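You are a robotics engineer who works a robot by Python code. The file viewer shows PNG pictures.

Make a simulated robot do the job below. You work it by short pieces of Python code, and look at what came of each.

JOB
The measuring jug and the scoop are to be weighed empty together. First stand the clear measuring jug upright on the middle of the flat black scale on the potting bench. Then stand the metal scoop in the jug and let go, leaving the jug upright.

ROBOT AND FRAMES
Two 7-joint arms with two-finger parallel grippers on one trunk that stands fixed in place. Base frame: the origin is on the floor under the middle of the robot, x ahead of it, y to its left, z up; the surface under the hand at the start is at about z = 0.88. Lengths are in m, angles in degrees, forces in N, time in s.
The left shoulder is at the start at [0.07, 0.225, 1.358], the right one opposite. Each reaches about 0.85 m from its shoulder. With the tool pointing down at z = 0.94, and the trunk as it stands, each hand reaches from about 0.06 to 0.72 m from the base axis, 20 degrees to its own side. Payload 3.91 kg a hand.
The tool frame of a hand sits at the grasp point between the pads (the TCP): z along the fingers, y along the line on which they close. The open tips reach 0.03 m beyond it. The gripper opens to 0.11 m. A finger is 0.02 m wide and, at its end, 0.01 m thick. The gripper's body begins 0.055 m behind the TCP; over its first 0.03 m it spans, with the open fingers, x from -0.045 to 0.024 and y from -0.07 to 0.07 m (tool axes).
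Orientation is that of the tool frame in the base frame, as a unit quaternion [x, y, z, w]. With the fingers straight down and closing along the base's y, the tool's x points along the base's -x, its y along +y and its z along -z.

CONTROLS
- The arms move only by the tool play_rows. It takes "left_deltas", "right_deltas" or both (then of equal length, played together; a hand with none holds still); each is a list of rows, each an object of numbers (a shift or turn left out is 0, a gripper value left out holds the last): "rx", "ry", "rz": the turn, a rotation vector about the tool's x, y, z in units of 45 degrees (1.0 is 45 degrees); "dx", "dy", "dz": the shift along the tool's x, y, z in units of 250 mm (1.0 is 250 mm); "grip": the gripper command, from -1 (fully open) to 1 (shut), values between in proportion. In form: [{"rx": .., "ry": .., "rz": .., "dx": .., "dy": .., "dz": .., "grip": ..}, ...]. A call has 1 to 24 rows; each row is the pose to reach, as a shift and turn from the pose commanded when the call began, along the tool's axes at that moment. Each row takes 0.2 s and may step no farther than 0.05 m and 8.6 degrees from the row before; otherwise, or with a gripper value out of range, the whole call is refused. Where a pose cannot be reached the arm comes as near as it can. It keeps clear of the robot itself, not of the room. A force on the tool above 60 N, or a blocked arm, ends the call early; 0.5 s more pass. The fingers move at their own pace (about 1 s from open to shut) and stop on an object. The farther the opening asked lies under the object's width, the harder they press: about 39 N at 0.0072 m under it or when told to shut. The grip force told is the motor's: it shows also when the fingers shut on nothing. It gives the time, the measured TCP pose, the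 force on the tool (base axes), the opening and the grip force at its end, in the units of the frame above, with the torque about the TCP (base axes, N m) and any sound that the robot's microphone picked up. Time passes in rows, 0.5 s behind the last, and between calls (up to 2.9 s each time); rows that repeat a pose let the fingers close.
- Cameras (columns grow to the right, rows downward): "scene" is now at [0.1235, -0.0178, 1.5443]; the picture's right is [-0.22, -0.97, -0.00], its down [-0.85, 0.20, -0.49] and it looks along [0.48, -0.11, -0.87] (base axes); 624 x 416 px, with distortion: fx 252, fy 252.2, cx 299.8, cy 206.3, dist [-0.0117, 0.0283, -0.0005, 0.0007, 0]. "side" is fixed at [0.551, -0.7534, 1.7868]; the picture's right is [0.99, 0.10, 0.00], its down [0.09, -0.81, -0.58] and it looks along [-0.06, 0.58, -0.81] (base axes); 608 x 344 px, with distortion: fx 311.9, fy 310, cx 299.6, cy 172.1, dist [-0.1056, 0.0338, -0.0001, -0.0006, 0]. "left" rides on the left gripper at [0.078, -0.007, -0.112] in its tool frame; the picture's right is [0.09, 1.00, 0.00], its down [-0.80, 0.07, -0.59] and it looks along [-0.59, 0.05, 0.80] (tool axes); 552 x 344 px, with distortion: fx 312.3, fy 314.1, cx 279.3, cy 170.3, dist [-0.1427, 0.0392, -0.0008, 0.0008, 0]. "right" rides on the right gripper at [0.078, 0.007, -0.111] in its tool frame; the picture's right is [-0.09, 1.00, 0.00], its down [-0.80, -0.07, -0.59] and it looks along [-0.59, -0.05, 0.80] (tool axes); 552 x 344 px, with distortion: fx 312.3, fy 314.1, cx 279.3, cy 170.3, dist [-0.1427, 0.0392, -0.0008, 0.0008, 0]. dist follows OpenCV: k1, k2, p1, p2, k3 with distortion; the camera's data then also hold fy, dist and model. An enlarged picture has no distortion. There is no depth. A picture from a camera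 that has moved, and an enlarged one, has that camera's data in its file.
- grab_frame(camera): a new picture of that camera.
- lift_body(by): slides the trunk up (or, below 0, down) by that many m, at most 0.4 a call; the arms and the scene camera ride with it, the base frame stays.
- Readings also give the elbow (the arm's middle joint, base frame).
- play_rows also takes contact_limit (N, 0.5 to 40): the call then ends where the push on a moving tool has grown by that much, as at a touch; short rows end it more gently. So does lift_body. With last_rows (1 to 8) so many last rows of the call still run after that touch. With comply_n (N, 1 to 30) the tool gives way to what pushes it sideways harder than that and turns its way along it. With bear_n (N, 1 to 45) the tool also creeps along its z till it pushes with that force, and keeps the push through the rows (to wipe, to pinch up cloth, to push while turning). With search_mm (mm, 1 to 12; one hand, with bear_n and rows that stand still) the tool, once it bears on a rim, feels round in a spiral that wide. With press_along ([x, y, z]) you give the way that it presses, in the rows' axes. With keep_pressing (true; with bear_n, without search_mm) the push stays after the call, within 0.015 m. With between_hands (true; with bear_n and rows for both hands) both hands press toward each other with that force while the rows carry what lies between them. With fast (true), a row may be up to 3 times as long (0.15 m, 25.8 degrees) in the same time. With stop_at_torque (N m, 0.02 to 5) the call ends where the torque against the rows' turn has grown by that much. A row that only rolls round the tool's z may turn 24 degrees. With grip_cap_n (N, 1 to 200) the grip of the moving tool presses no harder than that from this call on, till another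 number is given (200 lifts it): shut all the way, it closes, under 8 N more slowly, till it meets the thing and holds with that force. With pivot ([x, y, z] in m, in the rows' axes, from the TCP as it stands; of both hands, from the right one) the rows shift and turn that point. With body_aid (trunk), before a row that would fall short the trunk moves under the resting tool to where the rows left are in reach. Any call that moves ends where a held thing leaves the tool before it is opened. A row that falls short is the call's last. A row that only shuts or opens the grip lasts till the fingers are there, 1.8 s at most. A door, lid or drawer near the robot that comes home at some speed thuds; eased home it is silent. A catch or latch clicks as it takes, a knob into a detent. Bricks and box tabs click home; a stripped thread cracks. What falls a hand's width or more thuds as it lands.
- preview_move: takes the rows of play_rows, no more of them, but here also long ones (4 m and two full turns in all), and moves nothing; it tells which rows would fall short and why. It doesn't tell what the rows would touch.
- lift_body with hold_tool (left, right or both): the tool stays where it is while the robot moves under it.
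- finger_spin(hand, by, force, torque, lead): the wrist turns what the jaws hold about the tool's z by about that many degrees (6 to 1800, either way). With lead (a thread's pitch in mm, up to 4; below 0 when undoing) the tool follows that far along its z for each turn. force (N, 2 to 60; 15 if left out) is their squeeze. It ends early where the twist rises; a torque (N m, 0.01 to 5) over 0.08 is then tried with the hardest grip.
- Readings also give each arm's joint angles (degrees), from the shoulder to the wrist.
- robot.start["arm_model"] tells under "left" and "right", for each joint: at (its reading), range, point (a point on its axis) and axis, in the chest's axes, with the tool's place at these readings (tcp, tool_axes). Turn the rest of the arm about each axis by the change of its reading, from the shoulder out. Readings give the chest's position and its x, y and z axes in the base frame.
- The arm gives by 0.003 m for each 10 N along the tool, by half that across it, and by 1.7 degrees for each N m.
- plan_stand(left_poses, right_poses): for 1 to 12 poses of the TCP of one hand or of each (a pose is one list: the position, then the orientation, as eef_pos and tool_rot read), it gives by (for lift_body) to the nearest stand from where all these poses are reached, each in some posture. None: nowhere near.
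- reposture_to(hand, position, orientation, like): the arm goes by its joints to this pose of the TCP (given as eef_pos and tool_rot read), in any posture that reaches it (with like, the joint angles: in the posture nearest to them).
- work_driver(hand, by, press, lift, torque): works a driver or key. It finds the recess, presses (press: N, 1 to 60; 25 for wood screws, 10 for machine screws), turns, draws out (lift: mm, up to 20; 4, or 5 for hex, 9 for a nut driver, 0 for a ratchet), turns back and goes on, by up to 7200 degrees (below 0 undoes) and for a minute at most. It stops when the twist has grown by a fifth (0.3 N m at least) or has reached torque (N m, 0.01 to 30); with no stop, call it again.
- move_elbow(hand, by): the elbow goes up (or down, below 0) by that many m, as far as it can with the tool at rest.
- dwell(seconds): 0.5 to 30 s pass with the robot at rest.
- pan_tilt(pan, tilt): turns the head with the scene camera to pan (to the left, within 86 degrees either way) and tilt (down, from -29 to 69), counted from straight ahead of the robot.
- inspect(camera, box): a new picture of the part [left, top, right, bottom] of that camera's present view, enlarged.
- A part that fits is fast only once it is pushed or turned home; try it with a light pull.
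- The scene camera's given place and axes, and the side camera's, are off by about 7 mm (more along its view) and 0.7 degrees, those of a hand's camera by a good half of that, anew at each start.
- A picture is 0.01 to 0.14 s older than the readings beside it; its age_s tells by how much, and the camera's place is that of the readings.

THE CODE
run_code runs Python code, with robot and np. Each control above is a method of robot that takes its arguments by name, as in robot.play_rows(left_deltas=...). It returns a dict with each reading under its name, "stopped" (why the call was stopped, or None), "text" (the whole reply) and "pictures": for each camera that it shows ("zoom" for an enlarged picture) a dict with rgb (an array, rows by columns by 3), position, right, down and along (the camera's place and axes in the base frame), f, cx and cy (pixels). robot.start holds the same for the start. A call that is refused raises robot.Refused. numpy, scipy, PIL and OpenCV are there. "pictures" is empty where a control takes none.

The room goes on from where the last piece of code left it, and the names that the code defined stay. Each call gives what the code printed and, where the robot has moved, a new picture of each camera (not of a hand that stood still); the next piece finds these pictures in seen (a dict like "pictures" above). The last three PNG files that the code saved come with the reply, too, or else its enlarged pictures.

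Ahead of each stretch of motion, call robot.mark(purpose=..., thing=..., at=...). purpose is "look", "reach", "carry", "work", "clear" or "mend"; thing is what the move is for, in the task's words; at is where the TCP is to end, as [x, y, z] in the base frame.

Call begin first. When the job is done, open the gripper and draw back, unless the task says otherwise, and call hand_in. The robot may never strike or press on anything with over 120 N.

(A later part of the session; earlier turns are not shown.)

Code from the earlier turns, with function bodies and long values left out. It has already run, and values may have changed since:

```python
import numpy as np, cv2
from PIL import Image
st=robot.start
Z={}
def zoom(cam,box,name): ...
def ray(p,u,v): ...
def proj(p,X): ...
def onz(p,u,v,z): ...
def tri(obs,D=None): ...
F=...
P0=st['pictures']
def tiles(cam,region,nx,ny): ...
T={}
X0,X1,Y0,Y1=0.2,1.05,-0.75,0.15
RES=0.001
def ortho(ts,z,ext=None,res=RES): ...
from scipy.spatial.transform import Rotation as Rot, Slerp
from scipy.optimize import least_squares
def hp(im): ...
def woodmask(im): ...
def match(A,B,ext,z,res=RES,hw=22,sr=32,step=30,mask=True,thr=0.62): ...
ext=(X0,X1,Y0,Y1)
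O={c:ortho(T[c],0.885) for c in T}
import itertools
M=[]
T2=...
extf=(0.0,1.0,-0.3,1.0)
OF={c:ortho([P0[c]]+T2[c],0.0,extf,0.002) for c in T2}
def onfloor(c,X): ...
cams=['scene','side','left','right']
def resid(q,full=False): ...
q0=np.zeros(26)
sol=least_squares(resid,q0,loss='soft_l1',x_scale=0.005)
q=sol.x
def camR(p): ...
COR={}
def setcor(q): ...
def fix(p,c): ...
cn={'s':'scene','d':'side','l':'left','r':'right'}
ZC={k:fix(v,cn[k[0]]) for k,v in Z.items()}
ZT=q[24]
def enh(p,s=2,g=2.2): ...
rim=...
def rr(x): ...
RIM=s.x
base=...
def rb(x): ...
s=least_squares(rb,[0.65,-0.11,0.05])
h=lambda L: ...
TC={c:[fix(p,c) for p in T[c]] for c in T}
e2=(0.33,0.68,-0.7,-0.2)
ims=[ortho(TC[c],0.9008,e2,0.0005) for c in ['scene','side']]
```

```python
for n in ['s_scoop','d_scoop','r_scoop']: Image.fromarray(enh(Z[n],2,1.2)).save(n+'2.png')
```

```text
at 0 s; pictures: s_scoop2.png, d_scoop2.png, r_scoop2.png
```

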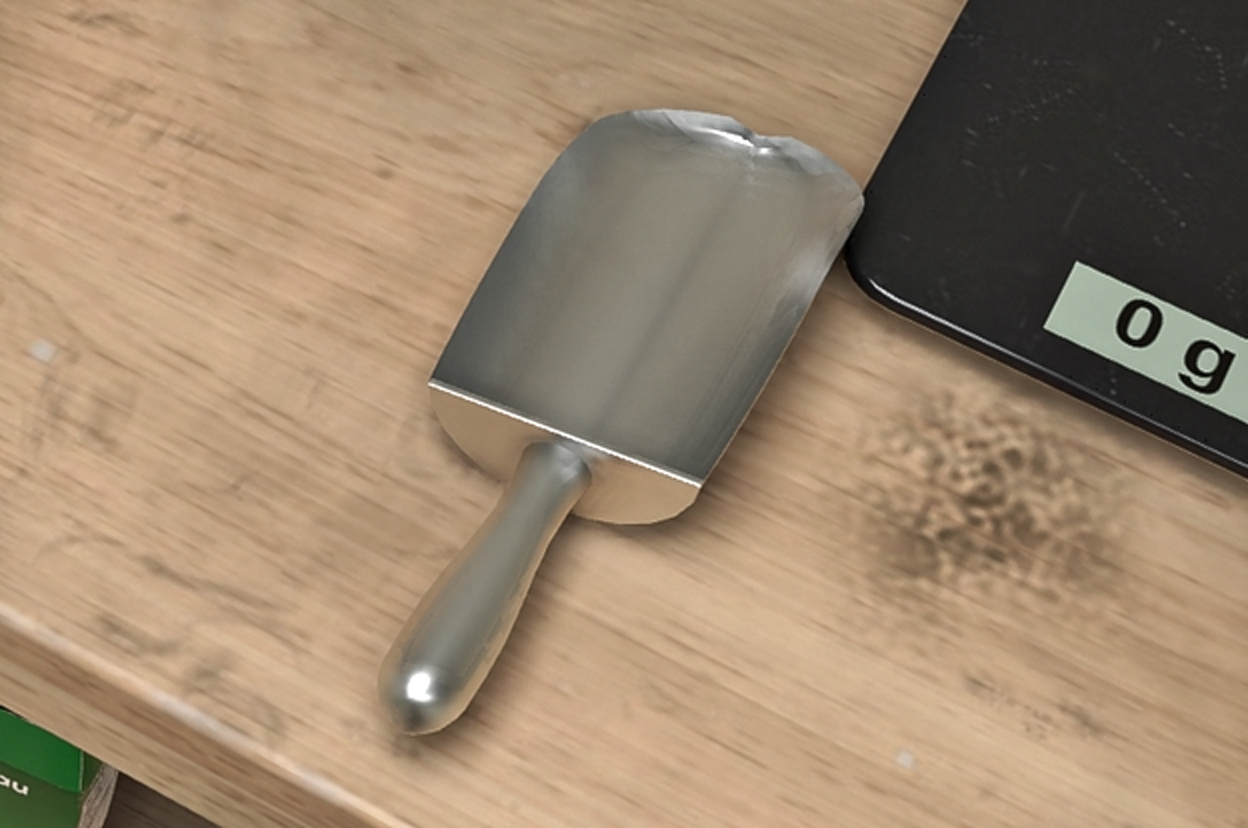

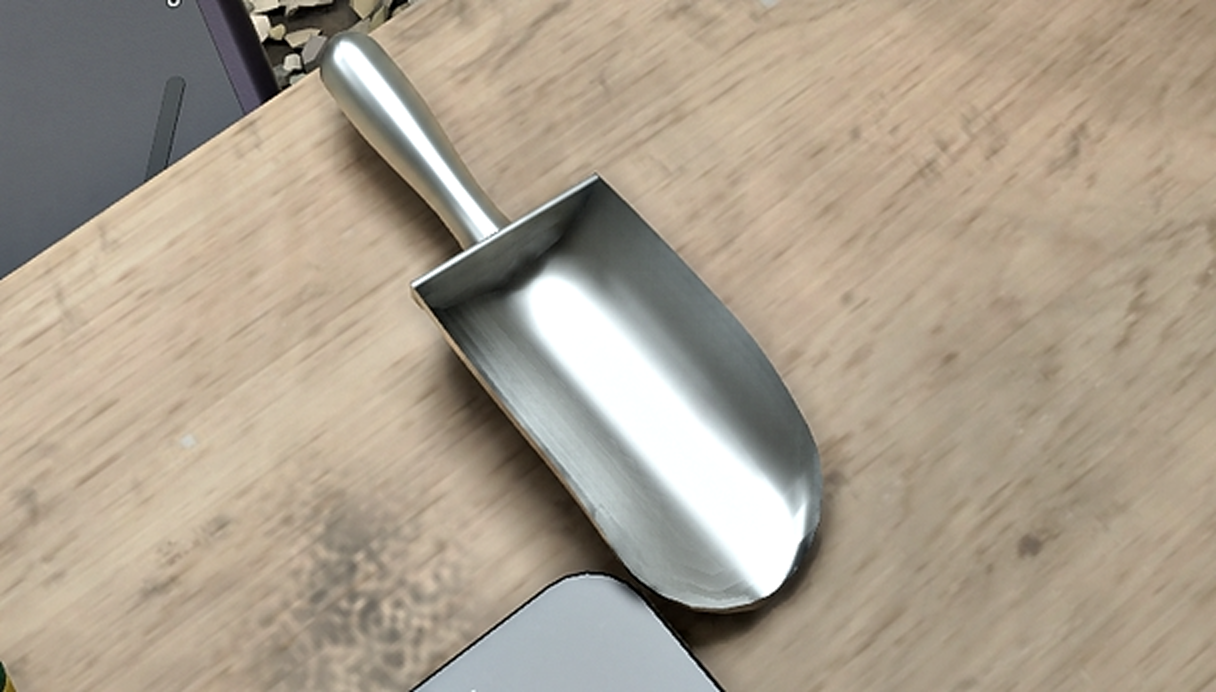

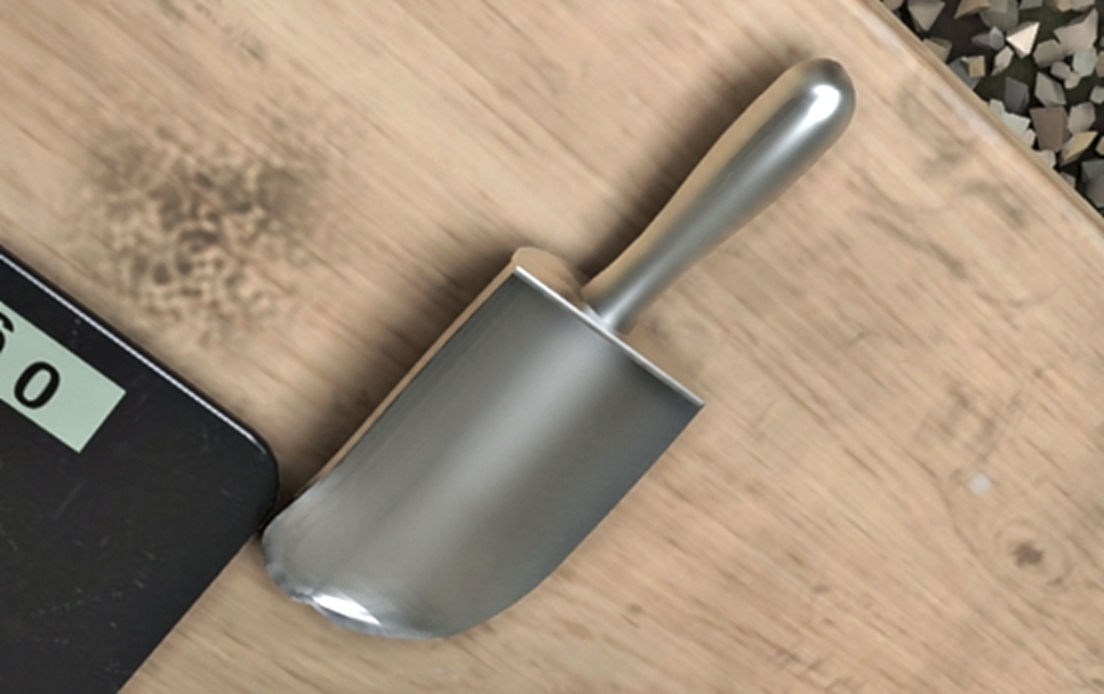

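```python
S={}
for k,o in {'root':[('s_scoop',558,468),('r_scoop',604,312)],'end':[('s_scoop',424,688),('d_scoop',352,64),('r_scoop',817,96)],'tip':[('s_scoop',760,136),('r_scoop',306,603),('d_scoop',772,596)],
 'L':[('s_scoop',430,381),('d_scoop',598,175),('r_scoop',704,404)],'R':[('s_scoop',702,485),('d_scoop',412,285),('r_scoop',515,267)]}.items():
    S[k],e=tri(h(o),ZC);print(k,S[k],e)
ax=S['root']-S['end'];print(np.linalg.norm(ax),np.degrees(np.arctan2(ax[1],ax[0])),np.degrees(np.arcsin(ax[2]/np.linalg.norm(ax))))
w=S['L']-S['R'];print(np.linalg.norm(w),np.degrees(np.arctan2(w[1],w[0])),np.degrees(np.arcsin(w[2]/np.linalg.norm(w))))
print(np.linalg.norm(S['tip']-S['end']))
print('handle w',np.linalg.norm(onz(ZC['r_scoop'],760/2,95/2,0.91)-onz(ZC['r_scoop'],825/2,152/2,0.91)))
def Rtool(az,tilt):
    # az: horizontal direction of -x_tool; tilt>0: fingers point toward az
    a=np.array([np.cos(np.radians(az)),np.sin(np.radians(az)),0]);t=np.radians(tilt)
    z=a*np.sin(t)+np.array([0,0,-1])*np.cos(t);y=np.array([-a[1],a[0],0]);x=np.cross(y,z)
    return Rot.from_matrix(np.c_[x,y,z])
def row(p0,R0,p,R,g=None):
    d=R0.inv().apply(np.array(p)-p0)/0.25;r=(R0.inv()*R).as_rotvec()/np.radians(45)
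    o=dict(dx=float(d[0]),dy=float(d[1]),dz=float(d[2]),rx=float(r[0]),ry=float(r[1]),rz=float(r[2]))
    if g is not None:o['grip']=float(g)
    return o
cp=np.array(st['right_eef_pos']);cR=Rot.from_quat(st['right_tool_rot'])
J=np.array([0.653,-0.1105,ZT]);SC=np.array([0.4985,-0.525,0.9008])
u=lambda az:np.array([np.cos(np.radians(az)),np.sin(np.radians(az)),0])
up=np.array([0,0,1.])
for tilt in (0,15,25):
    G=J+0.088*u(-62)+0.118*up;Pl=SC+0.088*u(-62)+0.118*up;Rg=Rtool(-62,tilt)
    W=[(G+0.1*up,Rg),(G,Rg),(G+0.08*up,Rg),(Pl+0.06*up,Rg),(Pl,Rg),(Pl+0.1*up,Rg),([0.37,-0.26,1.05],Rtool(-44,40)),([0.39,-0.25,0.92],Rtool(-44,45)),([0.40,-0.29,1.15],Rtool(-44,20)),([0.47,-0.5,1.25],Rtool(-44,-25)),([0.465,-0.49,1.09],Rtool(-44,-25))]
    r=robot.preview_move(right_deltas=[row(cp,cR,p,R) for p,R in W]);print(tilt,r['text'])
```

```text
root [ 0.4397 -0.3005  0.9018] [np.float64(0.5), np.float64(0.5)]
end [ 0.3858 -0.2448  0.9104] [np.float64(0.6), np.float64(0.7), np.float64(1.0)]
tip [ 0.5307 -0.3954  0.8883] [np.float64(0.2), np.float64(0.7), np.float64(0.7)]
L [ 0.4666 -0.2749  0.9088] [np.float64(0.5), np.float64(0.3), np.float64(0.4)]
R [ 0.4179 -0.3235  0.9213] [np.float64(0.4), np.float64(0.3), np.float64(0.1)]
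0.07798334525035454 -45.94982624560583 -6.360639194123282
0.0699452613076219 44.93219453381063 -10.311795082956346
0.2101471433900464
handle w 0.02289187761067328
0 right hand would fall short: row 1, 2, 3, 4, 5, 6, 7, 8, 9, 10, 11 (row 1: joint 1, 2, 5, 7 at its end (1 is at the shoulder); short by 0.152 m and 21.0 degrees; another posture of the arm reaches the last pose; with body_aid the robot looks for a place from which the rows are in reach)
15 right hand would fall short: row 1, 2, 3, 4, 5, 7, 8, 9, 10, 11 (row 1: joint 5, 7 at its end (1 is at the shoulder); short by 0.22 m and 30.0 degrees; another posture of the arm reaches the last pose; with body_aid the robot looks for a place from which the rows are in reach)
25 right hand would fall short: row 1, 2, 3, 4, 7, 8, 9, 10, 11 (row 1: joint 5, 7 at its end (1 is at the shoulder); short by 0.26 m and 37.0 degrees; another posture of the arm reaches the last pose; with body_aid the robot looks for a place from which the rows are in reach)
at 0 s; pictures: scene, side
```

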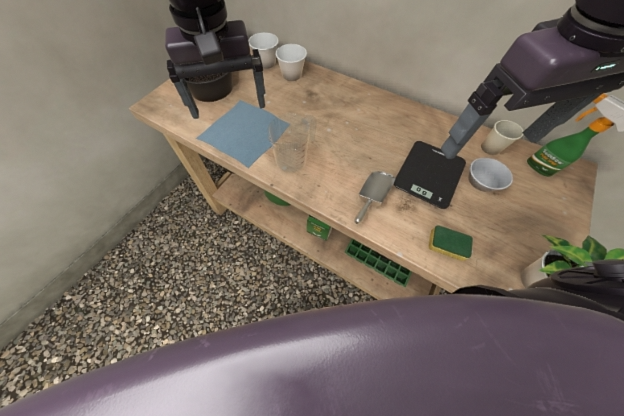

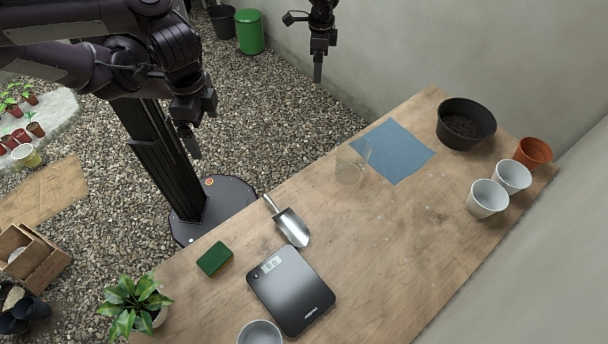

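```python
AM=st['arm_model']
CH=[np.array(st['chest position']),np.array(st['chest axes']).T]
def rotm(a,t):
    K=np.array([[0,-a[2],a[1]],[a[2],0,-a[0]],[-a[1],a[0],0]]);return np.eye(3)+np.sin(t)*K+(1-np.cos(t))*K@K
def fk(qd,hand='right',dz=0):
    m=AM[hand];R=np.eye(3);t=np.zeros(3);pts=[];axs=[]
    for i in range(7):
        a=np.array(m['axis'][i]);a/=np.linalg.norm(a);p=np.array(m['point'][i])
        pts.append(R@p+t);axs.append(R@a)
        Ri=rotm(a,np.radians(qd[i]-m['at'][i]));t=t+R@(p-Ri@p);R=R@Ri
    P=R@np.array(m['tcp'])+t;RT=R@np.array(m['tool_axes']).T
    o=CH[0]+[0,0,dz]
    return CH[1]@P+o,CH[1]@RT,np.array(pts)@CH[1].T+o,np.array(axs)@CH[1].T
print(fk(st['right_joint angles'])[:3])
def ik(p,R,q0,hand='right',dz=0,it=80,center=0.15):
    rg=np.array(AM[hand]['range']);qd=np.array(q0,float);Rm=R.as_matrix()
    mid=rg.mean(1);hw=(rg[:,1]-rg[:,0])/2
    for k in range(it):
        P,RT,pts,axs=fk(qd,hand,dz)
        e=np.r_[p-P,0.3*Rot.from_matrix(Rm@RT.T).as_rotvec()]
        Jm=np.r_[np.cross(axs,P-pts).T,0.3*axs.T]
        free=np.ones(7)
        for _ in range(2):
            Jf=Jm*free;Ji=Jf.T@np.linalg.inv(Jf@Jf.T+1e-4*np.eye(6))
            g=-((qd-mid)/hw)**7*(center if k<it-10 else 0)
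            dq=Ji@e+(np.eye(7)-Ji@Jf)@(g*free)
            free=free*~(((qd<=rg[:,0]+1)&(dq<0))|((qd>=rg[:,1]-1)&(dq>0)))
        dq=np.degrees(dq);dq*=min(1,15/max(1e-9,abs(dq).max()))
        qd=np.clip(qd+dq,rg[:,0]+1,rg[:,1]-1)
    return qd,np.linalg.norm(e),pts
def track(W,q0,p0,R0,dz=0,n=6):
    qd=q0
    for p,R in W:
        sl=Slerp([0,1],Rot.concatenate([R0,R]));em=0
        for s_ in np.linspace(0,1,n+1)[1:]:
            qd,e,pts=ik(p0+(np.array(p)-p0)*s_,sl(s_),qd,dz=dz,it=22);em=max(em,e)
        print(np.round(p,3),np.round(qd),'err',round(e,4),round(em,4),'elbow',np.round(pts[3],2))
        p0,R0=np.array(p),R
FL=Rot.from_rotvec([0,0,np.pi])
qs=st['right_joint angles']
for tilt in (0,20):
    Rg=Rtool(-62,tilt)*FL
    W=[(G+0.1*up,Rg),(G,Rg),(G+0.08*up,Rg),(Pl+0.06*up,Rg),(Pl,Rg),(Pl+0.1*up,Rg),([0.37,-0.26,1.05],Rtool(-44,40)*FL),([0.39,-0.25,0.92],Rtool(-44,45)*FL),([0.40,-0.29,1.15],Rtool(-44,20)*FL),([0.47,-0.5,1.25],Rtool(-44,-25)*FL),([0.465,-0.49,1.09],Rtool(-44,-25)*FL)]
    track(W,qs,cp,cR)
    r=robot.preview_move(right_deltas=[row(cp,cR,p,R) for p,R in W]);print(tilt,r['text'])
```

```text
(array([ 0.2987, -0.3233,  1.3126]), array([[-1.    ,  0.001 ,  0.0024],
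       [ 0.001 ,  1.    ,  0.0012],
       [-0.0024,  0.0012, -1.    ]]), array([[ 0.0704, -0.1551,  1.3581],
       [ 0.0704, -0.2251,  1.3581],
       [ 0.0456, -0.2833,  1.4221],
       [ 0.006 , -0.4173,  1.5801],
       [ 0.2548, -0.2809,  1.5465],
       [ 0.2983, -0.3235,  1.5026],
       [ 0.2984, -0.3234,  1.4476]]))
[ 0.694 -0.188  1.101] [-65. 146.  51.  79. -56.  22.  20.] err 0.1142 0.1142 elbow [ 0.31 -0.38  1.46]
[ 0.694 -0.188  1.001] [-65. 146.  39.  85. -40.  19.  26.] err 0.1448 0.1448 elbow [ 0.31 -0.38  1.45]
[ 0.694 -0.188  1.081] [-65. 146.  48.  80. -52.  21.  22.] err 0.1185 0.1394 elbow [ 0.31 -0.38  1.45]
[ 0.54  -0.603  1.079] [-65. 141.  -3.  51. -23.  57.   5.] err 0.0 0.0791 elbow [ 0.29 -0.42  1.44]
[ 0.54  -0.603  1.019] [-65. 139.  -4.  58. -18.  50.   8.] err 0.0312 0.0312 elbow [ 0.29 -0.41  1.44]
[ 0.54  -0.603  1.119] [-59. 143.  -9.  53. -21.  60.   7.] err 0.0 0.021 elbow [ 0.28 -0.41  1.46]
[ 0.37 -0.26  1.05] [-65. 146.  42. 138. -83. -33.  57.] err 0.0233 0.0233 elbow [ 0.31 -0.38  1.45]
[ 0.39 -0.25  0.92] [-65. 146.  19. 128. -44. -46.  31.] err 0.1038 0.1038 elbow [ 0.31 -0.39  1.45]
[ 0.4  -0.29  1.15] [-31. 133.  31. 134. -68.   2.  25.] err 0.0 0.0675 elbow [ 0.19 -0.44  1.53]
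[ 0.47 -0.5   1.25] [-50. 146.   4.  54. -83.  76. -72.] err 0.0343 0.0343 elbow [ 0.26 -0.39  1.53]
[ 0.465 -0.49   1.09 ] [-59. 142.   1.  65. -46.  71. -26.] err 0.0 0.0237 elbow [ 0.28 -0.41  1.46]
0 right hand would fall short: row 1, 2, 3, 4, 5, 6, 7, 8, 9, 10, 11 (row 1: joint 1, 2, 5 at its end (1 is at the shoulder); short by 0.153 m and 39.0 degrees; another posture of the arm reaches the last pose; with body_aid the robot looks for a place from which the rows are in reach)
[ 0.694 -0.188  1.101] [-65. 146.  54.  86. -62.   2.  20.] err 0.1258 0.1258 elbow [ 0.31 -0.38  1.46]
[ 0.694 -0.188  1.001] [-65. 146.  42.  90. -48.   1.  24.] err 0.1578 0.1578 elbow [ 0.31 -0.38  1.45]
[ 0.694 -0.188  1.081] [-65. 146.  52.  87. -60.   2.  21.] err 0.1307 0.1525 elbow [ 0.31 -0.38  1.46]
[ 0.54  -0.603  1.079] [-56. 131.  13.  68. -46.  17.  -8.] err 0.0 0.0857 elbow [ 0.25 -0.45  1.45]
[ 0.54  -0.603  1.019] [-65. 134.   9.  66. -34.  18.  -0.] err 0.0 0.0 elbow [ 0.27 -0.44  1.43]
[ 0.54  -0.603  1.119] [-50. 132.  11.  70. -49.  20. -10.] err 0.0 0.0 elbow [ 0.24 -0.45  1.47]
[ 0.37 -0.26  1.05] [-65. 146.  42. 138. -83. -33.  57.] err 0.0233 0.0233 elbow [ 0.31 -0.38  1.45]
[ 0.39 -0.25  0.92] [-65. 146.  19. 128. -44. -46.  31.] err 0.1038 0.1038 elbow [ 0.31 -0.39  1.45]
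[ 0.4  -0.29  1.15] [-31. 133.  31. 134. -68.   2.  25.] err 0.0 0.0675 elbow [ 0.19 -0.44  1.53]
[ 0.47 -0.5   1.25] [-50. 146.   4.  54. -83.  76. -72.] err 0.0343 0.0343 elbow [ 0.26 -0.39  1.53]
[ 0.465 -0.49   1.09 ] [-59. 142.   1.  65. -46.  71. -26.] err 0.0 0.0237 elbow [ 0.28 -0.41  1.46]
20 right hand would fall short: row 1, 2, 3, 4, 7, 8, 9, 10, 11 (row 1: joint 2, 5 at its end (1 is at the shoulder); short by 0.222 m and 57.0 degrees; another posture of the arm reaches the last pose; with body_aid the robot looks for a place from which the rows are in reach)
at 0 s; pictures: scene, side
```

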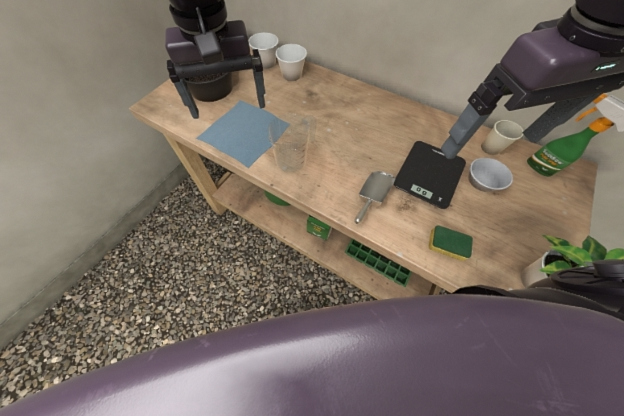

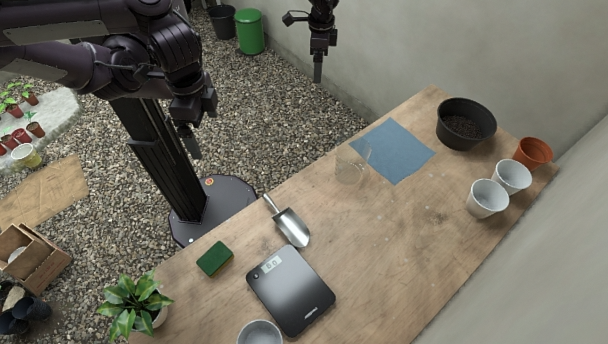

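```python
rng=np.random.default_rng(0)
rg=np.array(AM['right']['range'])
def sols(p,R,n=25,dz=0):
    out=[]
    for i in range(n):
        qd,e,pts=ik(np.array(p),R,rng.uniform(rg[:,0],rg[:,1]),dz=dz,it=70)
        if e<1e-3 and not any(abs(qd-o[0]).max()<25 for o in out): out.append((qd,pts[3]))
    return out
I=Rot.identity()
for fl,nm in((I,'plain'),(FL,'flip')):
  for tilt in (10,):
    Rg=Rtool(-62,tilt)*fl
    ss=sols(G+0.1*up,Rg)
    print(nm,tilt)
    for s_ in ss: print('  ',np.round(s_[0]),np.round(s_[1],2))
    ss=[s_ for s_ in ss if s_[0][1]<90]
    if not ss: continue
    W=[(G,Rg),(G+0.06*up,Rg),(Pl+0.04*up,Rg),(Pl,Rg),(Pl+0.1*up,Rg),([0.37,-0.26,1.05],Rtool(-46,40)*fl),([0.39,-0.25,0.92],Rtool(-46,45)*fl),([0.40,-0.29,1.15],Rtool(-46,20)*fl),([0.47,-0.5,1.25],Rtool(-46,-25)*fl),([0.465,-0.49,1.09],Rtool(-46,-25)*fl)]
    for s_ in ss[:2]:
        print('from',np.round(s_[0]));track(W,s_[0],G+0.1*up,Rg)
```

```text
plain 10
   [ 96. -10. 136.  22.  65.  51. -52.] [ 0.37 -0.19  1.38]
   [  57.   -1.  -16.   49.   14. -102.   58.] [ 0.33 -0.21  1.21]
   [ 67.   0.  -2.  33. -56. -98. 118.] [ 0.35 -0.23  1.26]
   [ 65.  -5. -21.  34.  54. -99.  23.] [ 0.35 -0.19  1.25]
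   [  59.   -1.   -4.   46.  -30. -102.   95.] [ 0.34 -0.22  1.22]
from [ 96. -10. 136.  22.  65.  51. -52.]
[ 0.694 -0.188  1.001] [ 85.  -8. 142.  18.  49.  52. -62.] err 0.0 0.0 elbow [ 0.37 -0.2   1.32]
[ 0.694 -0.188  1.061] [ 92.  -9. 136.  20.  61.  49. -53.] err 0.0 0.0 elbow [ 0.37 -0.19  1.35]
[ 0.54  -0.603  1.059] [ 94.  17. 109.  47.  67.  15. -96.] err 0.0 0.0 elbow [ 0.35 -0.33  1.37]
[ 0.54  -0.603  1.019] [ 88.  18. 109.  43.  66.  12. -93.] err 0.0 0.0 elbow [ 0.35 -0.34  1.34]
[ 0.54  -0.603  1.119] [ 103.   17.  110.   51.   68.   23. -100.] err 0.0 0.0 elbow [ 0.35 -0.33  1.41]
[ 0.37 -0.26  1.05] [ 125.  -22.  146.  143.   32.  -40. -147.] err 0.1219 0.1219 elbow [ 0.31 -0.12  1.51]
[ 0.39 -0.25  0.92] [  97.  -22.  146.  120.   20.  -46. -126.] err 0.1556 0.1556 elbow [ 0.35 -0.12  1.38]
[ 0.4  -0.29  1.15] [ 151.  -22.  146.  134.   32.   10. -142.] err 0.062 0.1376 elbow [ 0.22 -0.12  1.6 ]
[ 0.47 -0.5   1.25] [ 143.   27.  146.   71.   40.   86. -137.] err 0.0204 0.0204 elbow [ 0.25 -0.38  1.54]
[ 0.465 -0.49   1.09 ] [ 112.   30.  146.   56.   70.   67. -115.] err 0.0 0.0158 elbow [ 0.31 -0.38  1.44]
from [  57.   -1.  -16.   49.   14. -102.   58.]
[ 0.694 -0.188  1.001] [ 54.  -3. -14.  38.  13. -88.  59.] err 0.0 0.0 elbow [ 0.32 -0.21  1.2 ]
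[ 0.694 -0.188  1.061] [ 55.  -2. -15.  46.  13. -97.  59.] err 0.0 0.0 elbow [ 0.33 -0.21  1.2 ]
[ 0.54  -0.603  1.059] [ 36.  27.  26.  64.   1. -99.  25.] err 0.0 0.0 elbow [ 0.24 -0.37  1.16]
[ 0.54  -0.603  1.019] [ 34.  26.  26.  60.   1. -93.  25.] err 0.0 0.0 elbow [ 0.24 -0.37  1.15]
[ 0.54  -0.603  1.119] [  40.   29.   24.   67.    0. -106.   25.] err 0.0 0.0 elbow [ 0.25 -0.38  1.17]
[ 0.37 -0.26  1.05] [  -7.   52.  -30.  139.   -6. -102.   98.] err 0.0 0.0 elbow [ 0.07 -0.46  1.17]
[ 0.39 -0.25  0.92] [ 30.  55. -81. 116.  -9. -92. 130.] err 0.0 0.0 elbow [ 0.17 -0.46  1.2 ]
[ 0.4  -0.29  1.15] [  -6.    6.    8.  139.  -13. -114.   50.] err 0.0421 0.0421 elbow [ 0.06 -0.31  1.07]
[ 0.47 -0.5   1.25] [  33.   10.   36.   88.  -12. -114.   20.] err 0.2316 0.2316 elbow [ 0.23 -0.3   1.12]
[ 0.465 -0.49   1.09 ] [  73.   29.   -5.    3.   58. -114.  -44.] err 0.0688 0.2017 elbow [ 0.33 -0.37  1.3 ]
flip 10
   [  57.   -1.  -12.   50.    1. -102. -111.] [ 0.33 -0.22  1.21]
   [ 97. -10. 137.  24.  64.  50. 127.] [ 0.37 -0.19  1.38]
from [  57.   -1.  -12.   50.    1. -102. -111.]
[ 0.694 -0.188  1.001] [ 54.  -0. -12.  39. -11. -89. -99.] err 0.0 0.0 elbow [ 0.32 -0.22  1.2 ]
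[ 0.694 -0.188  1.061] [ 56.  -0.  -8.  44. -24. -97. -90.] err 0.0 0.0 elbow [ 0.33 -0.22  1.21]
[ 0.54  -0.603  1.059] [  41.   30.   33.   56.  -47.  -98. -116.] err 0.0 0.0 elbow [ 0.25 -0.38  1.18]
[ 0.54  -0.603  1.019] [  40.   34.   28.   48.  -56.  -89. -105.] err 0.0 0.0 elbow [ 0.24 -0.4   1.18]
[ 0.54  -0.603  1.119] [  48.   29.   37.   58.  -53. -108. -114.] err 0.0 0.0 elbow [ 0.27 -0.38  1.2 ]
[ 0.37 -0.26  1.05] [ -14.   32.  -11.  138.  -44. -105.  -68.] err 0.0 0.0 elbow [ 0.03 -0.38  1.1 ]
[ 0.39 -0.25  0.92] [ 22.  50. -64. 114. -44. -93. -28.] err 0.0 0.0 elbow [ 0.15 -0.44  1.17]
[ 0.4  -0.29  1.15] [  -5.    6.    8.  139.  -13. -114. -130.] err 0.0421 0.0421 elbow [ 0.06 -0.3   1.07]
[ 0.47 -0.5   1.25] [  31.    9.   36.   91.  -12. -114. -161.] err 0.2352 0.2352 elbow [ 0.22 -0.3   1.11]
[ 0.465 -0.49   1.09 ] [  75.   34.   12.    3.    2. -113. -171.] err 0.0845 0.2058 elbow [ 0.31 -0.4   1.31]
from [ 97. -10. 137.  24.  64.  50. 127.]
[ 0.694 -0.188  1.001] [ 85.  -8. 142.  18.  49.  52. 117.] err 0.0 0.0 elbow [ 0.37 -0.2   1.32]
[ 0.694 -0.188  1.061] [ 92. -10. 136.  22.  60.  49. 125.] err 0.0 0.0 elbow [ 0.37 -0.19  1.35]
[ 0.54  -0.603  1.059] [ 94.  17. 110.  48.  66.  16.  83.] err 0.0 0.0 elbow [ 0.35 -0.33  1.37]
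[ 0.54  -0.603  1.019] [ 89.  19. 110.  43.  65.  13.  86.] err 0.0 0.0 elbow [ 0.35 -0.34  1.34]
[ 0.54  -0.603  1.119] [104.  17. 112.  52.  67.  24.  79.] err 0.0 0.0 elbow [ 0.35 -0.33  1.42]
[ 0.37 -0.26  1.05] [125. -22. 146. 143.  32. -40.  33.] err 0.1218 0.1218 elbow [ 0.31 -0.12  1.51]
[ 0.39 -0.25  0.92] [ 97. -22. 146. 120.  20. -46.  54.] err 0.1555 0.1555 elbow [ 0.35 -0.12  1.38]
[ 0.4  -0.29  1.15] [151. -22. 146. 134.  32.  10.  38.] err 0.0619 0.1375 elbow [ 0.22 -0.12  1.6 ]
[ 0.47 -0.5   1.25] [139.  30. 146.  65.  62.  87.  63.] err 0.0201 0.0201 elbow [ 0.24 -0.38  1.55]
[ 0.465 -0.49   1.09 ] [113.  30. 146.  56.  69.  67.  64.] err 0.0 0.0159 elbow [ 0.31 -0.38  1.44]
at 0 s; pictures: none, as the robot has not moved
```

```python
import time
def marg(qd): return np.minimum(qd-rg[:,0],rg[:,1]-qd)
def trk(W,q0,p0,R0,dz=0,n=4,verbose=False):
    qd=np.array(q0,float);mm=99;em=0;out=[]
    for p,R in W:
        sl=Slerp([0,1],Rot.concatenate([R0,R]))
        for s_ in np.linspace(0,1,n+1)[1:]:
            qd,e,pts=ik(p0+(np.array(p)-p0)*s_,sl(s_),qd,dz=dz,it=22);em=max(em,e);mm=min(mm,marg(qd).min())
        out.append(np.round(qd).astype(int).tolist());p0,R0=np.array(p),R
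    return round(mm),round(em,3),out
t0=time.time()
qp=[34,26,26,60,1,-93,25]
for dz in (0,0.08):
  for alpha,azf in ((25,-46),(35,-46),(30,20),(45,44),(45,90),(55,90),(55,130),(70,90)):
    lean=20
    Rp=Rtool(-46,90-alpha)
    def pose(tipc,th):
        a=u(azf)*np.sin(np.radians(th))-up*np.cos(np.radians(th))
        return (tipc-0.185*a,Rtool(azf,th-alpha))
    W=[([0.39,-0.25,0.92],Rp),([0.40,-0.27,1.02],Rp),pose(SC+0.17*up,40),pose(SC+0.08*up,25),pose(SC+0.005*up,lean)]
    m,e,o=trk(W,qp,Pl,Rtool(-62,10),dz=dz)
    print(dz,alpha,azf,m,e,o[0],o[2],o[3],o[4])
print(time.time()-t0)
for tq in ([57,-1,-12,50,1,-102,70],[97,-10,137,24,64,50,127]):
    for s_ in np.linspace(0,1,9):
        P,R,pts,_=fk(np.array(qs)*(1-s_)+np.array(tq)*s_);print(np.round(P,2),np.round(R[:,2],2),np.round(pts[3],2))
    print()
```

```text
0 25 -46 1 0.088 [65, 35, -138, 107, 31, -109, 127] [8, 10, 27, 127, 2, -114, 15] [16, 10, 30, 107, 2, -114, 11] [19, 12, 31, 95, 2, -114, 10]
0 35 -46 1 0.13 [61, 43, -129, 112, 36, -101, 115] [8, 1, 31, 126, -8, -114, 18] [16, 5, 35, 106, -8, -114, 16] [22, 9, 36, 89, -8, -114, 16]
0 30 20 1 0.117 [65, 37, -136, 109, 38, -105, 119] [19, 10, 45, 112, 8, -114, -72] [17, 22, 33, 97, 8, -114, -66] [18, 24, 27, 87, 8, -114, -62]
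0 45 44 1 0.11 [41, 53, -101, 115, 29, -93, 104] [25, 22, 42, 96, -9, -114, -81] [23, 31, 26, 85, -9, -114, -74] [22, 32, 18, 79, -9, -114, -67]
0 45 90 1 0.026 [41, 53, -101, 115, 29, -93, 104] [54, 38, 25, 57, -11, -114, -125] [31, 33, 21, 80, -6, -111, -119] [22, 31, 19, 82, -11, -103, -108]
0 55 90 1 0.022 [9, 52, -61, 117, 26, -87, 85] [45, 39, 19, 68, 0, -114, -131] [26, 36, 16, 85, -9, -108, -112] [17, 37, 10, 86, -10, -100, -101]
0 55 130 4 0.0 [9, 52, -61, 117, 26, -87, 85] [59, 32, 28, 55, -39, -107, -136] [34, 26, 33, 81, -54, -96, -119] [18, 33, 25, 86, -51, -79, -106]
0 70 90 1 0.031 [-15, 27, -19, 118, 13, -88, 61] [36, 41, 17, 78, -13, -110, -115] [20, 45, 5, 89, -11, -103, -98] [15, 49, -6, 88, -8, -97, -87]
0.08 25 -46 1 0.065 [-13, 6, -38, 81, 76, -18, 24] [81, -22, 74, 109, 83, -13, -131] [107, -6, 115, 93, 66, 15, -131] [96, 2, 118, 78, 68, 15, -124]
0.08 35 -46 1 0.029 [-10, 14, -45, 87, 77, -36, 24] [126, -13, 122, 112, 53, 21, -141] [109, 4, 121, 83, 69, 29, -128] [98, 13, 126, 66, 72, 30, -120]
0.08 30 20 1 0.057 [-12, 9, -41, 84, 77, -26, 24] [18, 15, 46, 102, 14, -114, -80] [17, 23, 31, 89, 13, -114, -68] [19, 21, 29, 80, 0, -112, -56]
0.08 45 44 1 0.051 [-2, 25, -56, 92, 77, -58, 32] [23, 26, 40, 87, -5, -114, -86] [20, 30, 23, 80, -5, -114, -74] [20, 31, 13, 72, -1, -110, -70]
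0.08 45 90 3 0.0 [-2, 25, -56, 92, 77, -58, 32] [46, 33, 37, 58, -31, -112, -109] [27, 29, 27, 75, -28, -102, -100] [19, 31, 19, 74, -27, -92, -90]
0.08 55 90 6 0.0 [-2, 33, -53, 99, 58, -70, 48] [39, 33, 31, 67, -29, -108, -107] [21, 34, 19, 80, -26, -98, -94] [15, 38, 7, 77, -23, -90, -83]
0.08 55 130 13 0.0 [-2, 33, -53, 99, 58, -70, 48] [53, 34, 28, 49, -54, -97, -120] [24, 33, 25, 76, -56, -80, -106] [10, 42, 11, 80, -42, -64, -99]
0.08 70 90 5 0.0 [-14, 21, -23, 104, 25, -75, 50] [30, 37, 23, 75, -35, -102, -94] [16, 44, 3, 83, -28, -95, -77] [16, 49, -15, 78, -22, -89, -66]
2.3607068061828613
[ 0.3  -0.32  1.31] [ 0.  0. -1.] [ 0.01 -0.42  1.58]
[ 0.42 -0.34  1.36] [ 0.48  0.19 -0.86] [ 0.02 -0.48  1.51]
[ 0.51 -0.38  1.43] [ 0.82  0.25 -0.51] [ 0.05 -0.52  1.43]
[ 0.59 -0.45  1.47] [ 0.98  0.11 -0.18] [ 0.1  -0.52  1.36]
[ 0.64 -0.52  1.45] [ 0.99 -0.16 -0.06] [ 0.15 -0.51  1.29]
[ 0.7  -0.55  1.36] [ 0.9  -0.38 -0.21] [ 0.21 -0.46  1.24]
[ 0.74 -0.5   1.25] [ 0.73 -0.43 -0.53] [ 0.27 -0.39  1.21]
[ 0.74 -0.36  1.15] [ 0.47 -0.31 -0.83] [ 0.31 -0.31  1.2 ]
[ 0.7  -0.19  1.11] [ 0.1  -0.15 -0.98] [ 0.33 -0.22  1.21]

[ 0.3  -0.32  1.31] [ 0.  0. -1.] [ 0.01 -0.42  1.58]
[ 0.37 -0.23  1.5 ] [ 0.52  0.49 -0.7 ] [ 0.   -0.48  1.51]
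[ 0.25 -0.24  1.74] [0.53 0.85 0.02] [ 0.03 -0.52  1.43]
[ 0.03 -0.41  1.82] [0.   0.78 0.63] [ 0.09 -0.53  1.36]
[-0.12 -0.67  1.67] [-0.64  0.29  0.71] [ 0.17 -0.5   1.31]
[-0.03 -0.85  1.37] [-0.93 -0.29  0.25] [ 0.25 -0.46  1.29]
[ 0.26 -0.82  1.11] [-0.7  -0.59 -0.39] [ 0.32 -0.38  1.3 ]
[ 0.57 -0.56  1.02] [-0.24 -0.49 -0.84] [ 0.36 -0.29  1.34]
[ 0.7  -0.19  1.1 ] [ 0.09 -0.14 -0.99] [ 0.37 -0.19  1.38]
at 0 s; pictures: none, as the robot has not moved
```

```python
Rg=Rtool(-62,15)
G=J+0.089*u(-62)+0.118*up
zg=Rg.as_matrix()[:,2]
PRE=G-0.11*zg
like,e,_=ik(PRE,Rg,[57,-1,-12,50,1,-100,70],center=0.02);print(PRE,like,e)
robot.mark(purpose='reach',thing='measuring jug',at=G.tolist())
r=robot.reposture_to(hand='right',position=PRE.tolist(),orientation=Rg.as_quat().tolist(),like=like.tolist())
print(r['text'])
```

```text
[ 0.6814 -0.1639  1.1068] [  53.7675   -0.6486  -19.1204   56.4873    1.9951 -104.7206   72.7053] 2.537844106226229e-16
time_s: 5.9
left_eef_pos: [0.5301, 0.0193, 1.2477]
left_tool_rot: [0.0, 1.0, 0.001, -0.001]
left_ft_force: [-0.5, -0.5, 0.2]
left_wrist_torque: [0.0, -0.04, -0.03]
left_width: 0.1101
left_gripper_force: 0.1
left_joint angles: [122.8, 5.9, -111.0, 73.6, -83.8, 35.8, 153.5]
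left_elbow: [0.3264, 0.2359, 1.5149]
right_eef_pos: [0.6831, -0.1643, 1.1077]
right_tool_rot: [0.509, 0.851, -0.068, 0.112]
right_ft_force: [0.3, 0.8, -0.7]
right_wrist_torque: [0.0, 0.03, 0.01]
right_width: 0.1097
right_gripper_force: 0.0
right_joint angles: [52.7, -0.7, -16.8, 58.9, -5.9, -105.9, 78.9]
right_elbow: [0.3196, -0.2187, 1.1933]
trunk travel left (down, up): [-0.853, 0.087]
chest position: [0.0074, -0.0006, 1.3581]
chest axes: [[1.0, 0.0, -0.0052], [0.0, 1.0, 0.0003], [0.0052, -0.0003, 1.0]]
head pan, tilt: [-12.9, 60.4]
at 6 s; pictures: scene, right, side
```

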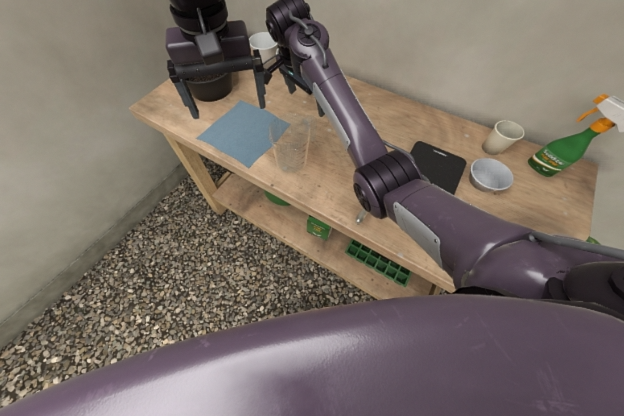

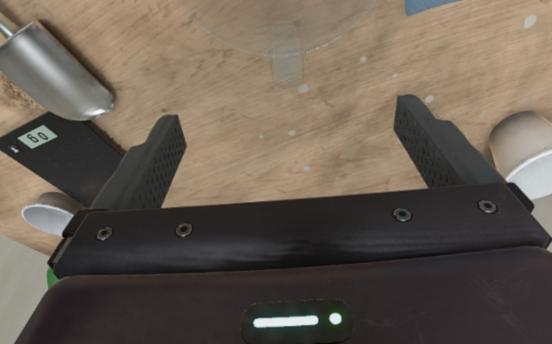

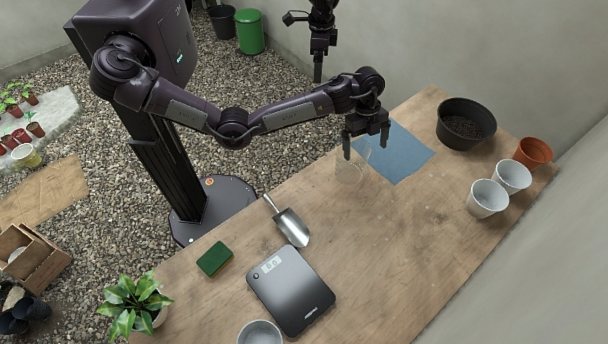

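```python
last=r
def circ(c,r_,n=48): return np.array([np.array(c)+r_*u(a) for a in np.linspace(0,360,n,endpoint=False)])
def over(cam,box,pts,name,s=2,g=1.8):
    p=robot.inspect(camera=cam,box=box)['pictures']['zoom'];Z[name]=p;pc=fix(p,cam);ZC[name]=pc
    im=enh(p,s,g).copy()
    if len(pts):
      for x,y in proj(pc,pts):
        if abs(x)<5000 and abs(y)<5000: cv2.circle(im,(int(round((x+.5)*s-.5)),int(round((y+.5)*s-.5))),2,(0,255,0),-1)
    Image.fromarray(im).save(name+'.png');return pc
def jugpts(J,az=-62):
    t=u(az+90)
    hpts=[J+r_*u(az)+z*up+k*0.011*t for r_,z in((0.059,0.135),(0.089,0.128),(0.095,0.10),(0.095,0.03)) for k in(-1,1)]
    return np.vstack([circ(J+0.1433*up,0.0583),circ(J+0.002*up,0.05),hpts])
over('right',[150,0,420,160],jugpts(J),'r_j2')
over('side',[310,110,410,195],jugpts(J),'d_j2')
print(np.linalg.norm(onz(fix(seen['right'],'right'),272,60,1.015)-onz(fix(seen['right'],'right'),303,58,1.015)))
```

```text
0.020367913028664166
at 6 s; pictures: r_j2.png, d_j2.png
```

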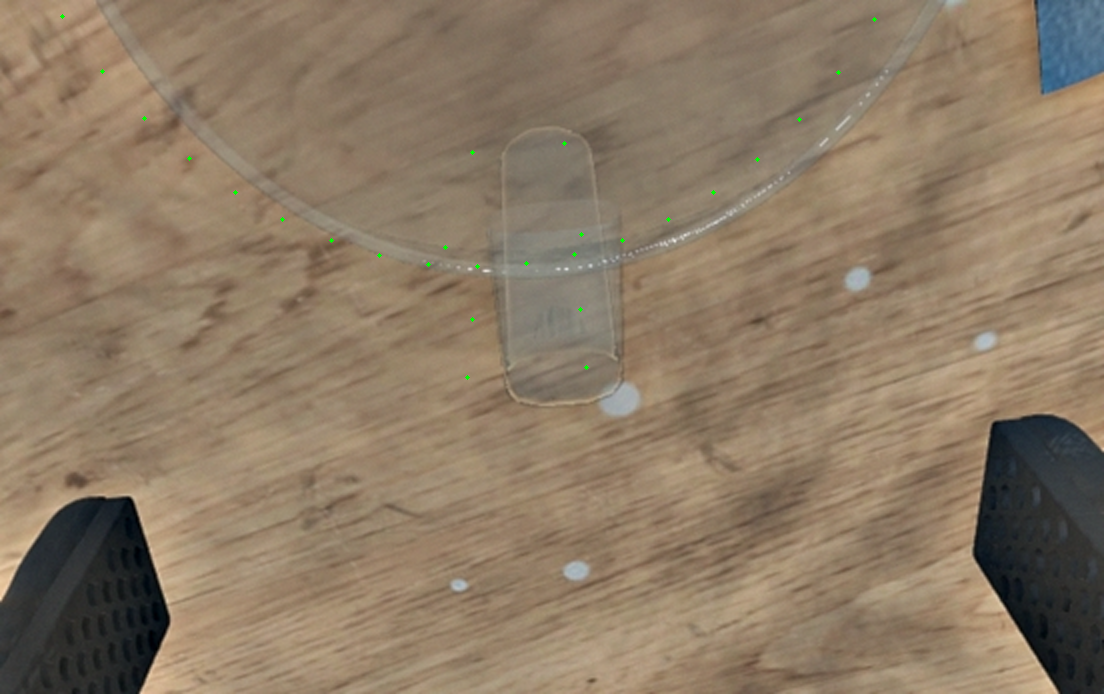

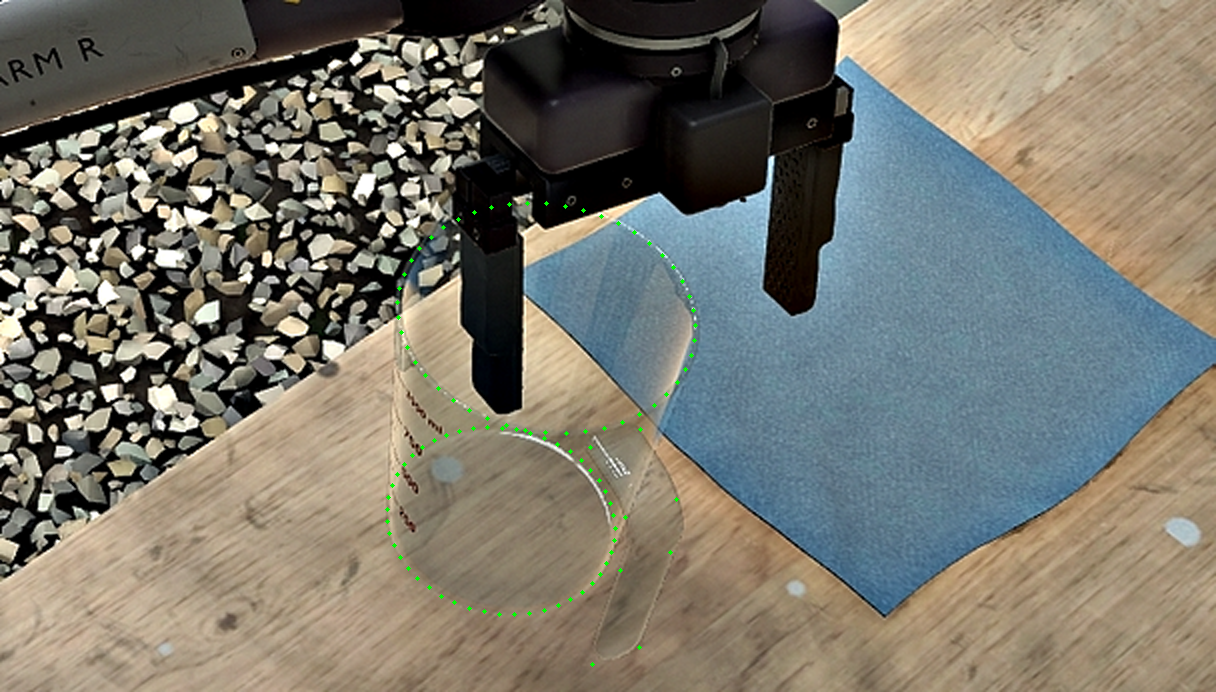

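```python
def cur(r=None):
    r=r or last;return np.array(r['right_eef_pos']),Rot.from_quat(r['right_tool_rot'])
p,R=cur()
for sg,(a,b),(c,d) in((-1,(497,402),(116,497)),(1,(790,304),(1005,420))):
    tip=p+R.apply([0,sg*0.06,0.03]);X,e=tri(h([('d_j2',a,b),('r_j2',c+sg*25,d+5)]),ZC)
    print(tip,X,e,R.inv().apply(X-tip),'side only',R.inv().apply(onz(ZC['d_j2'],a/2,b/2,tip[2])-tip))
    t2=p+R.apply([0,sg*0.055,0.03]);print(proj(ZC['r_j2'],t2)*2,proj(Z['r_j2'],t2)*2)
for D in (Z,ZC):
    for (a,b,z) in((564,395,0.995),(548,140,0.913),(555,215,1.015)):
        print(R.inv().apply(onz(D['r_j2'],a/2,b/2,z)-p))
print(R.inv().apply(G-p))
```

```text
[ 0.6339 -0.1996  1.0788] [ 0.6293 -0.1917  1.0715] [np.float64(0.2), np.float64(0.2)] [ 0.0107 -0.0003  0.0047] side only [ 0.0041 -0.0039 -0.0011]
[[140.2711 583.4268]] [[141.7126 597.8982]]
[ 0.7396 -0.1428  1.0786] [ 0.7387 -0.133   1.0711] [np.float64(2.0), np.float64(2.0)] [0.0107 0.0039 0.0049] side only [ 0.0034 -0.0033 -0.0009]
[[947.2926 516.2448]] [[944.3011 535.61  ]]
[-0.0116  0.0051  0.1198]
[0.0214 0.0054 0.1959]
[0.0311 0.006  0.0876]
[-0.0141  0.0054  0.1205]
[0.0194 0.0063 0.1964]
[0.0287 0.0061 0.0883]
[ 0.0014 -0.0012  0.1106]
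at 6 s; pictures: none, as the robot has not moved
```

```python
from scipy.interpolate import PchipInterpolator
CMD=[PRE.copy(),Rg]
def ease(n):
    # trapezoid speed profile
    k=max(1,min(3,n//3));v=np.array([min(1,(i+1)/(k+1),(n-i)/(k+1)) for i in range(n)]);return np.cumsum(v)/v.sum()
def path(W,step=0.04,astep=8.0,start=None):
    p0,R0=start or CMD
    ps=np.array([p0]+[w[0] for w in W]);Rs=Rot.concatenate([R0]+[w[1] for w in W])
    d=np.maximum(np.linalg.norm(np.diff(ps,axis=0),axis=1)/step,np.degrees((Rs[:-1].inv()*Rs[1:]).magnitude())/astep)
    t=np.r_[0,np.cumsum(d)];fp=PchipInterpolator(t,ps);fr=Slerp(t,Rs)
    tt=np.linspace(0,t[-1],400);Rr=fr(tt)
    c=np.r_[0,np.cumsum(np.maximum(np.linalg.norm(np.diff(fp(tt),axis=0),axis=1)/step,np.degrees((Rr[:-1].inv()*Rr[1:]).magnitude())/astep))]
    n=1
    while np.diff(np.r_[0,ease(n)]).max()*c[-1]>1: n+=1
    ts=np.clip(np.interp(ease(n)*c[-1],c,tt),0,t[-1])
    return [(fp(x),fr(x)) for x in ts]
def rows_of(poses,grips=None):
    return [row(CMD[0],CMD[1],p,R,None if grips is None else grips[i]) for i,(p,R) in enumerate(poses)]
def brief(r):
    print('stopped:',r['stopped']);print('\n'.join(l for l in r['text'].split('\n') if not l.startswith(('left_','chest axes','head'))))
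def play(poses,grips=None,**kw):
    global last
    r=robot.play_rows(right_deltas=rows_of(poses,grips),**kw);last=r
    CMD[:]=cur(r) if r['stopped'] else [np.array(poses[-1][0]),poses[-1][1]]
    brief(r);return r
def prev(poses):
    t=robot.preview_move(right_deltas=rows_of(poses))['text'];print(t);return t
gw=lambda w:1-2*w/0.11
G2=PRE+Rg.apply([-0.006,0.0015,0.111])
ps=path([(G2,Rg)],step=0.025);n=len(ps)
gr=[gw(0.11-0.06*min(1,(i+1)/3)) for i in range(n)]
prev(ps)
robot.mark(purpose='reach',thing='measuring jug',at=G2.tolist())
r=play(ps+[ps[-1]],gr+[1])
```

```text
every row is in reach
stopped: None
time_s: 9.4
right_eef_pos: [0.6994, -0.1938, 1.0025]
right_tool_rot: [0.51, 0.85, -0.07, 0.113]
right_ft_force: [0.1, -0.6, 0.1]
right_wrist_torque: [-0.11, -0.04, 0.01]
right_width: 0.022
right_gripper_force: 38.8
right_joint angles: [51.6, 0.9, -18.2, 43.7, -4.2, -89.2, 77.6]
right_elbow: [0.3154, -0.2229, 1.1861]
right joints allow a turn about the tool's z of: [150.0, -300.0]
trunk travel left (down, up): [-0.853, 0.087]
chest position: [0.0077, -0.0008, 1.3581]
at 9 s; pictures: scene, right, side
```

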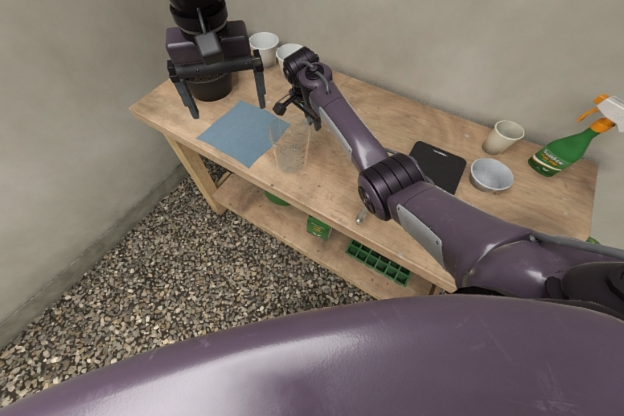

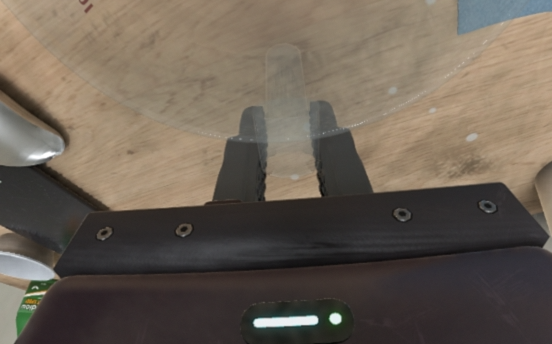

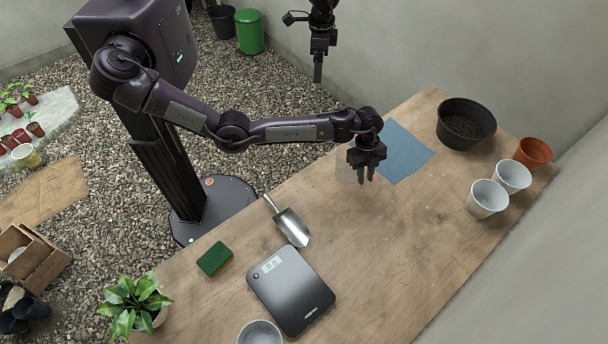

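```python
hold0=seen['right']['rgb'].copy()
PL=G2+(SC-J)
d=PL-G2;d[2]=0
ps=path([(G2+0.04*up,Rg),(G2+0.12*d+0.075*up,Rg),(G2+0.85*d+0.075*up,Rg),(PL+0.018*up,Rg)],step=0.032)
print(len(ps));t=prev(ps)
if 'every' in t:
    robot.mark(purpose='carry',thing='measuring jug',at=PL.tolist())
    r=play(ps)
    over('side',[215,190,365,344],jugpts(SC+0.018*up),'d_j3')
    over('scene',[385,100,515,220],jugpts(SC+0.018*up),'s_j3')
```

```text
19
every row is in reach
stopped: None
time_s: 14.3
right_eef_pos: [0.5443, -0.6081, 1.0389]
right_tool_rot: [0.511, 0.85, -0.067, 0.112]
right_ft_force: [1.1, -0.4, -1.7]
right_wrist_torque: [-0.1, -0.09, -0.01]
right_width: 0.022
right_gripper_force: 39.2
right_joint angles: [31.9, 27.1, 28.1, 66.1, -15.6, -92.8, 40.1]
right_elbow: [0.2248, -0.369, 1.1418]
right joints allow a turn about the tool's z of: [310.0, -290.0]
trunk travel left (down, up): [-0.853, 0.087]
chest position: [0.0071, -0.0032, 1.3573]
at 14 s; pictures: scene, right, side, d_j3.png, s_j3.png
```

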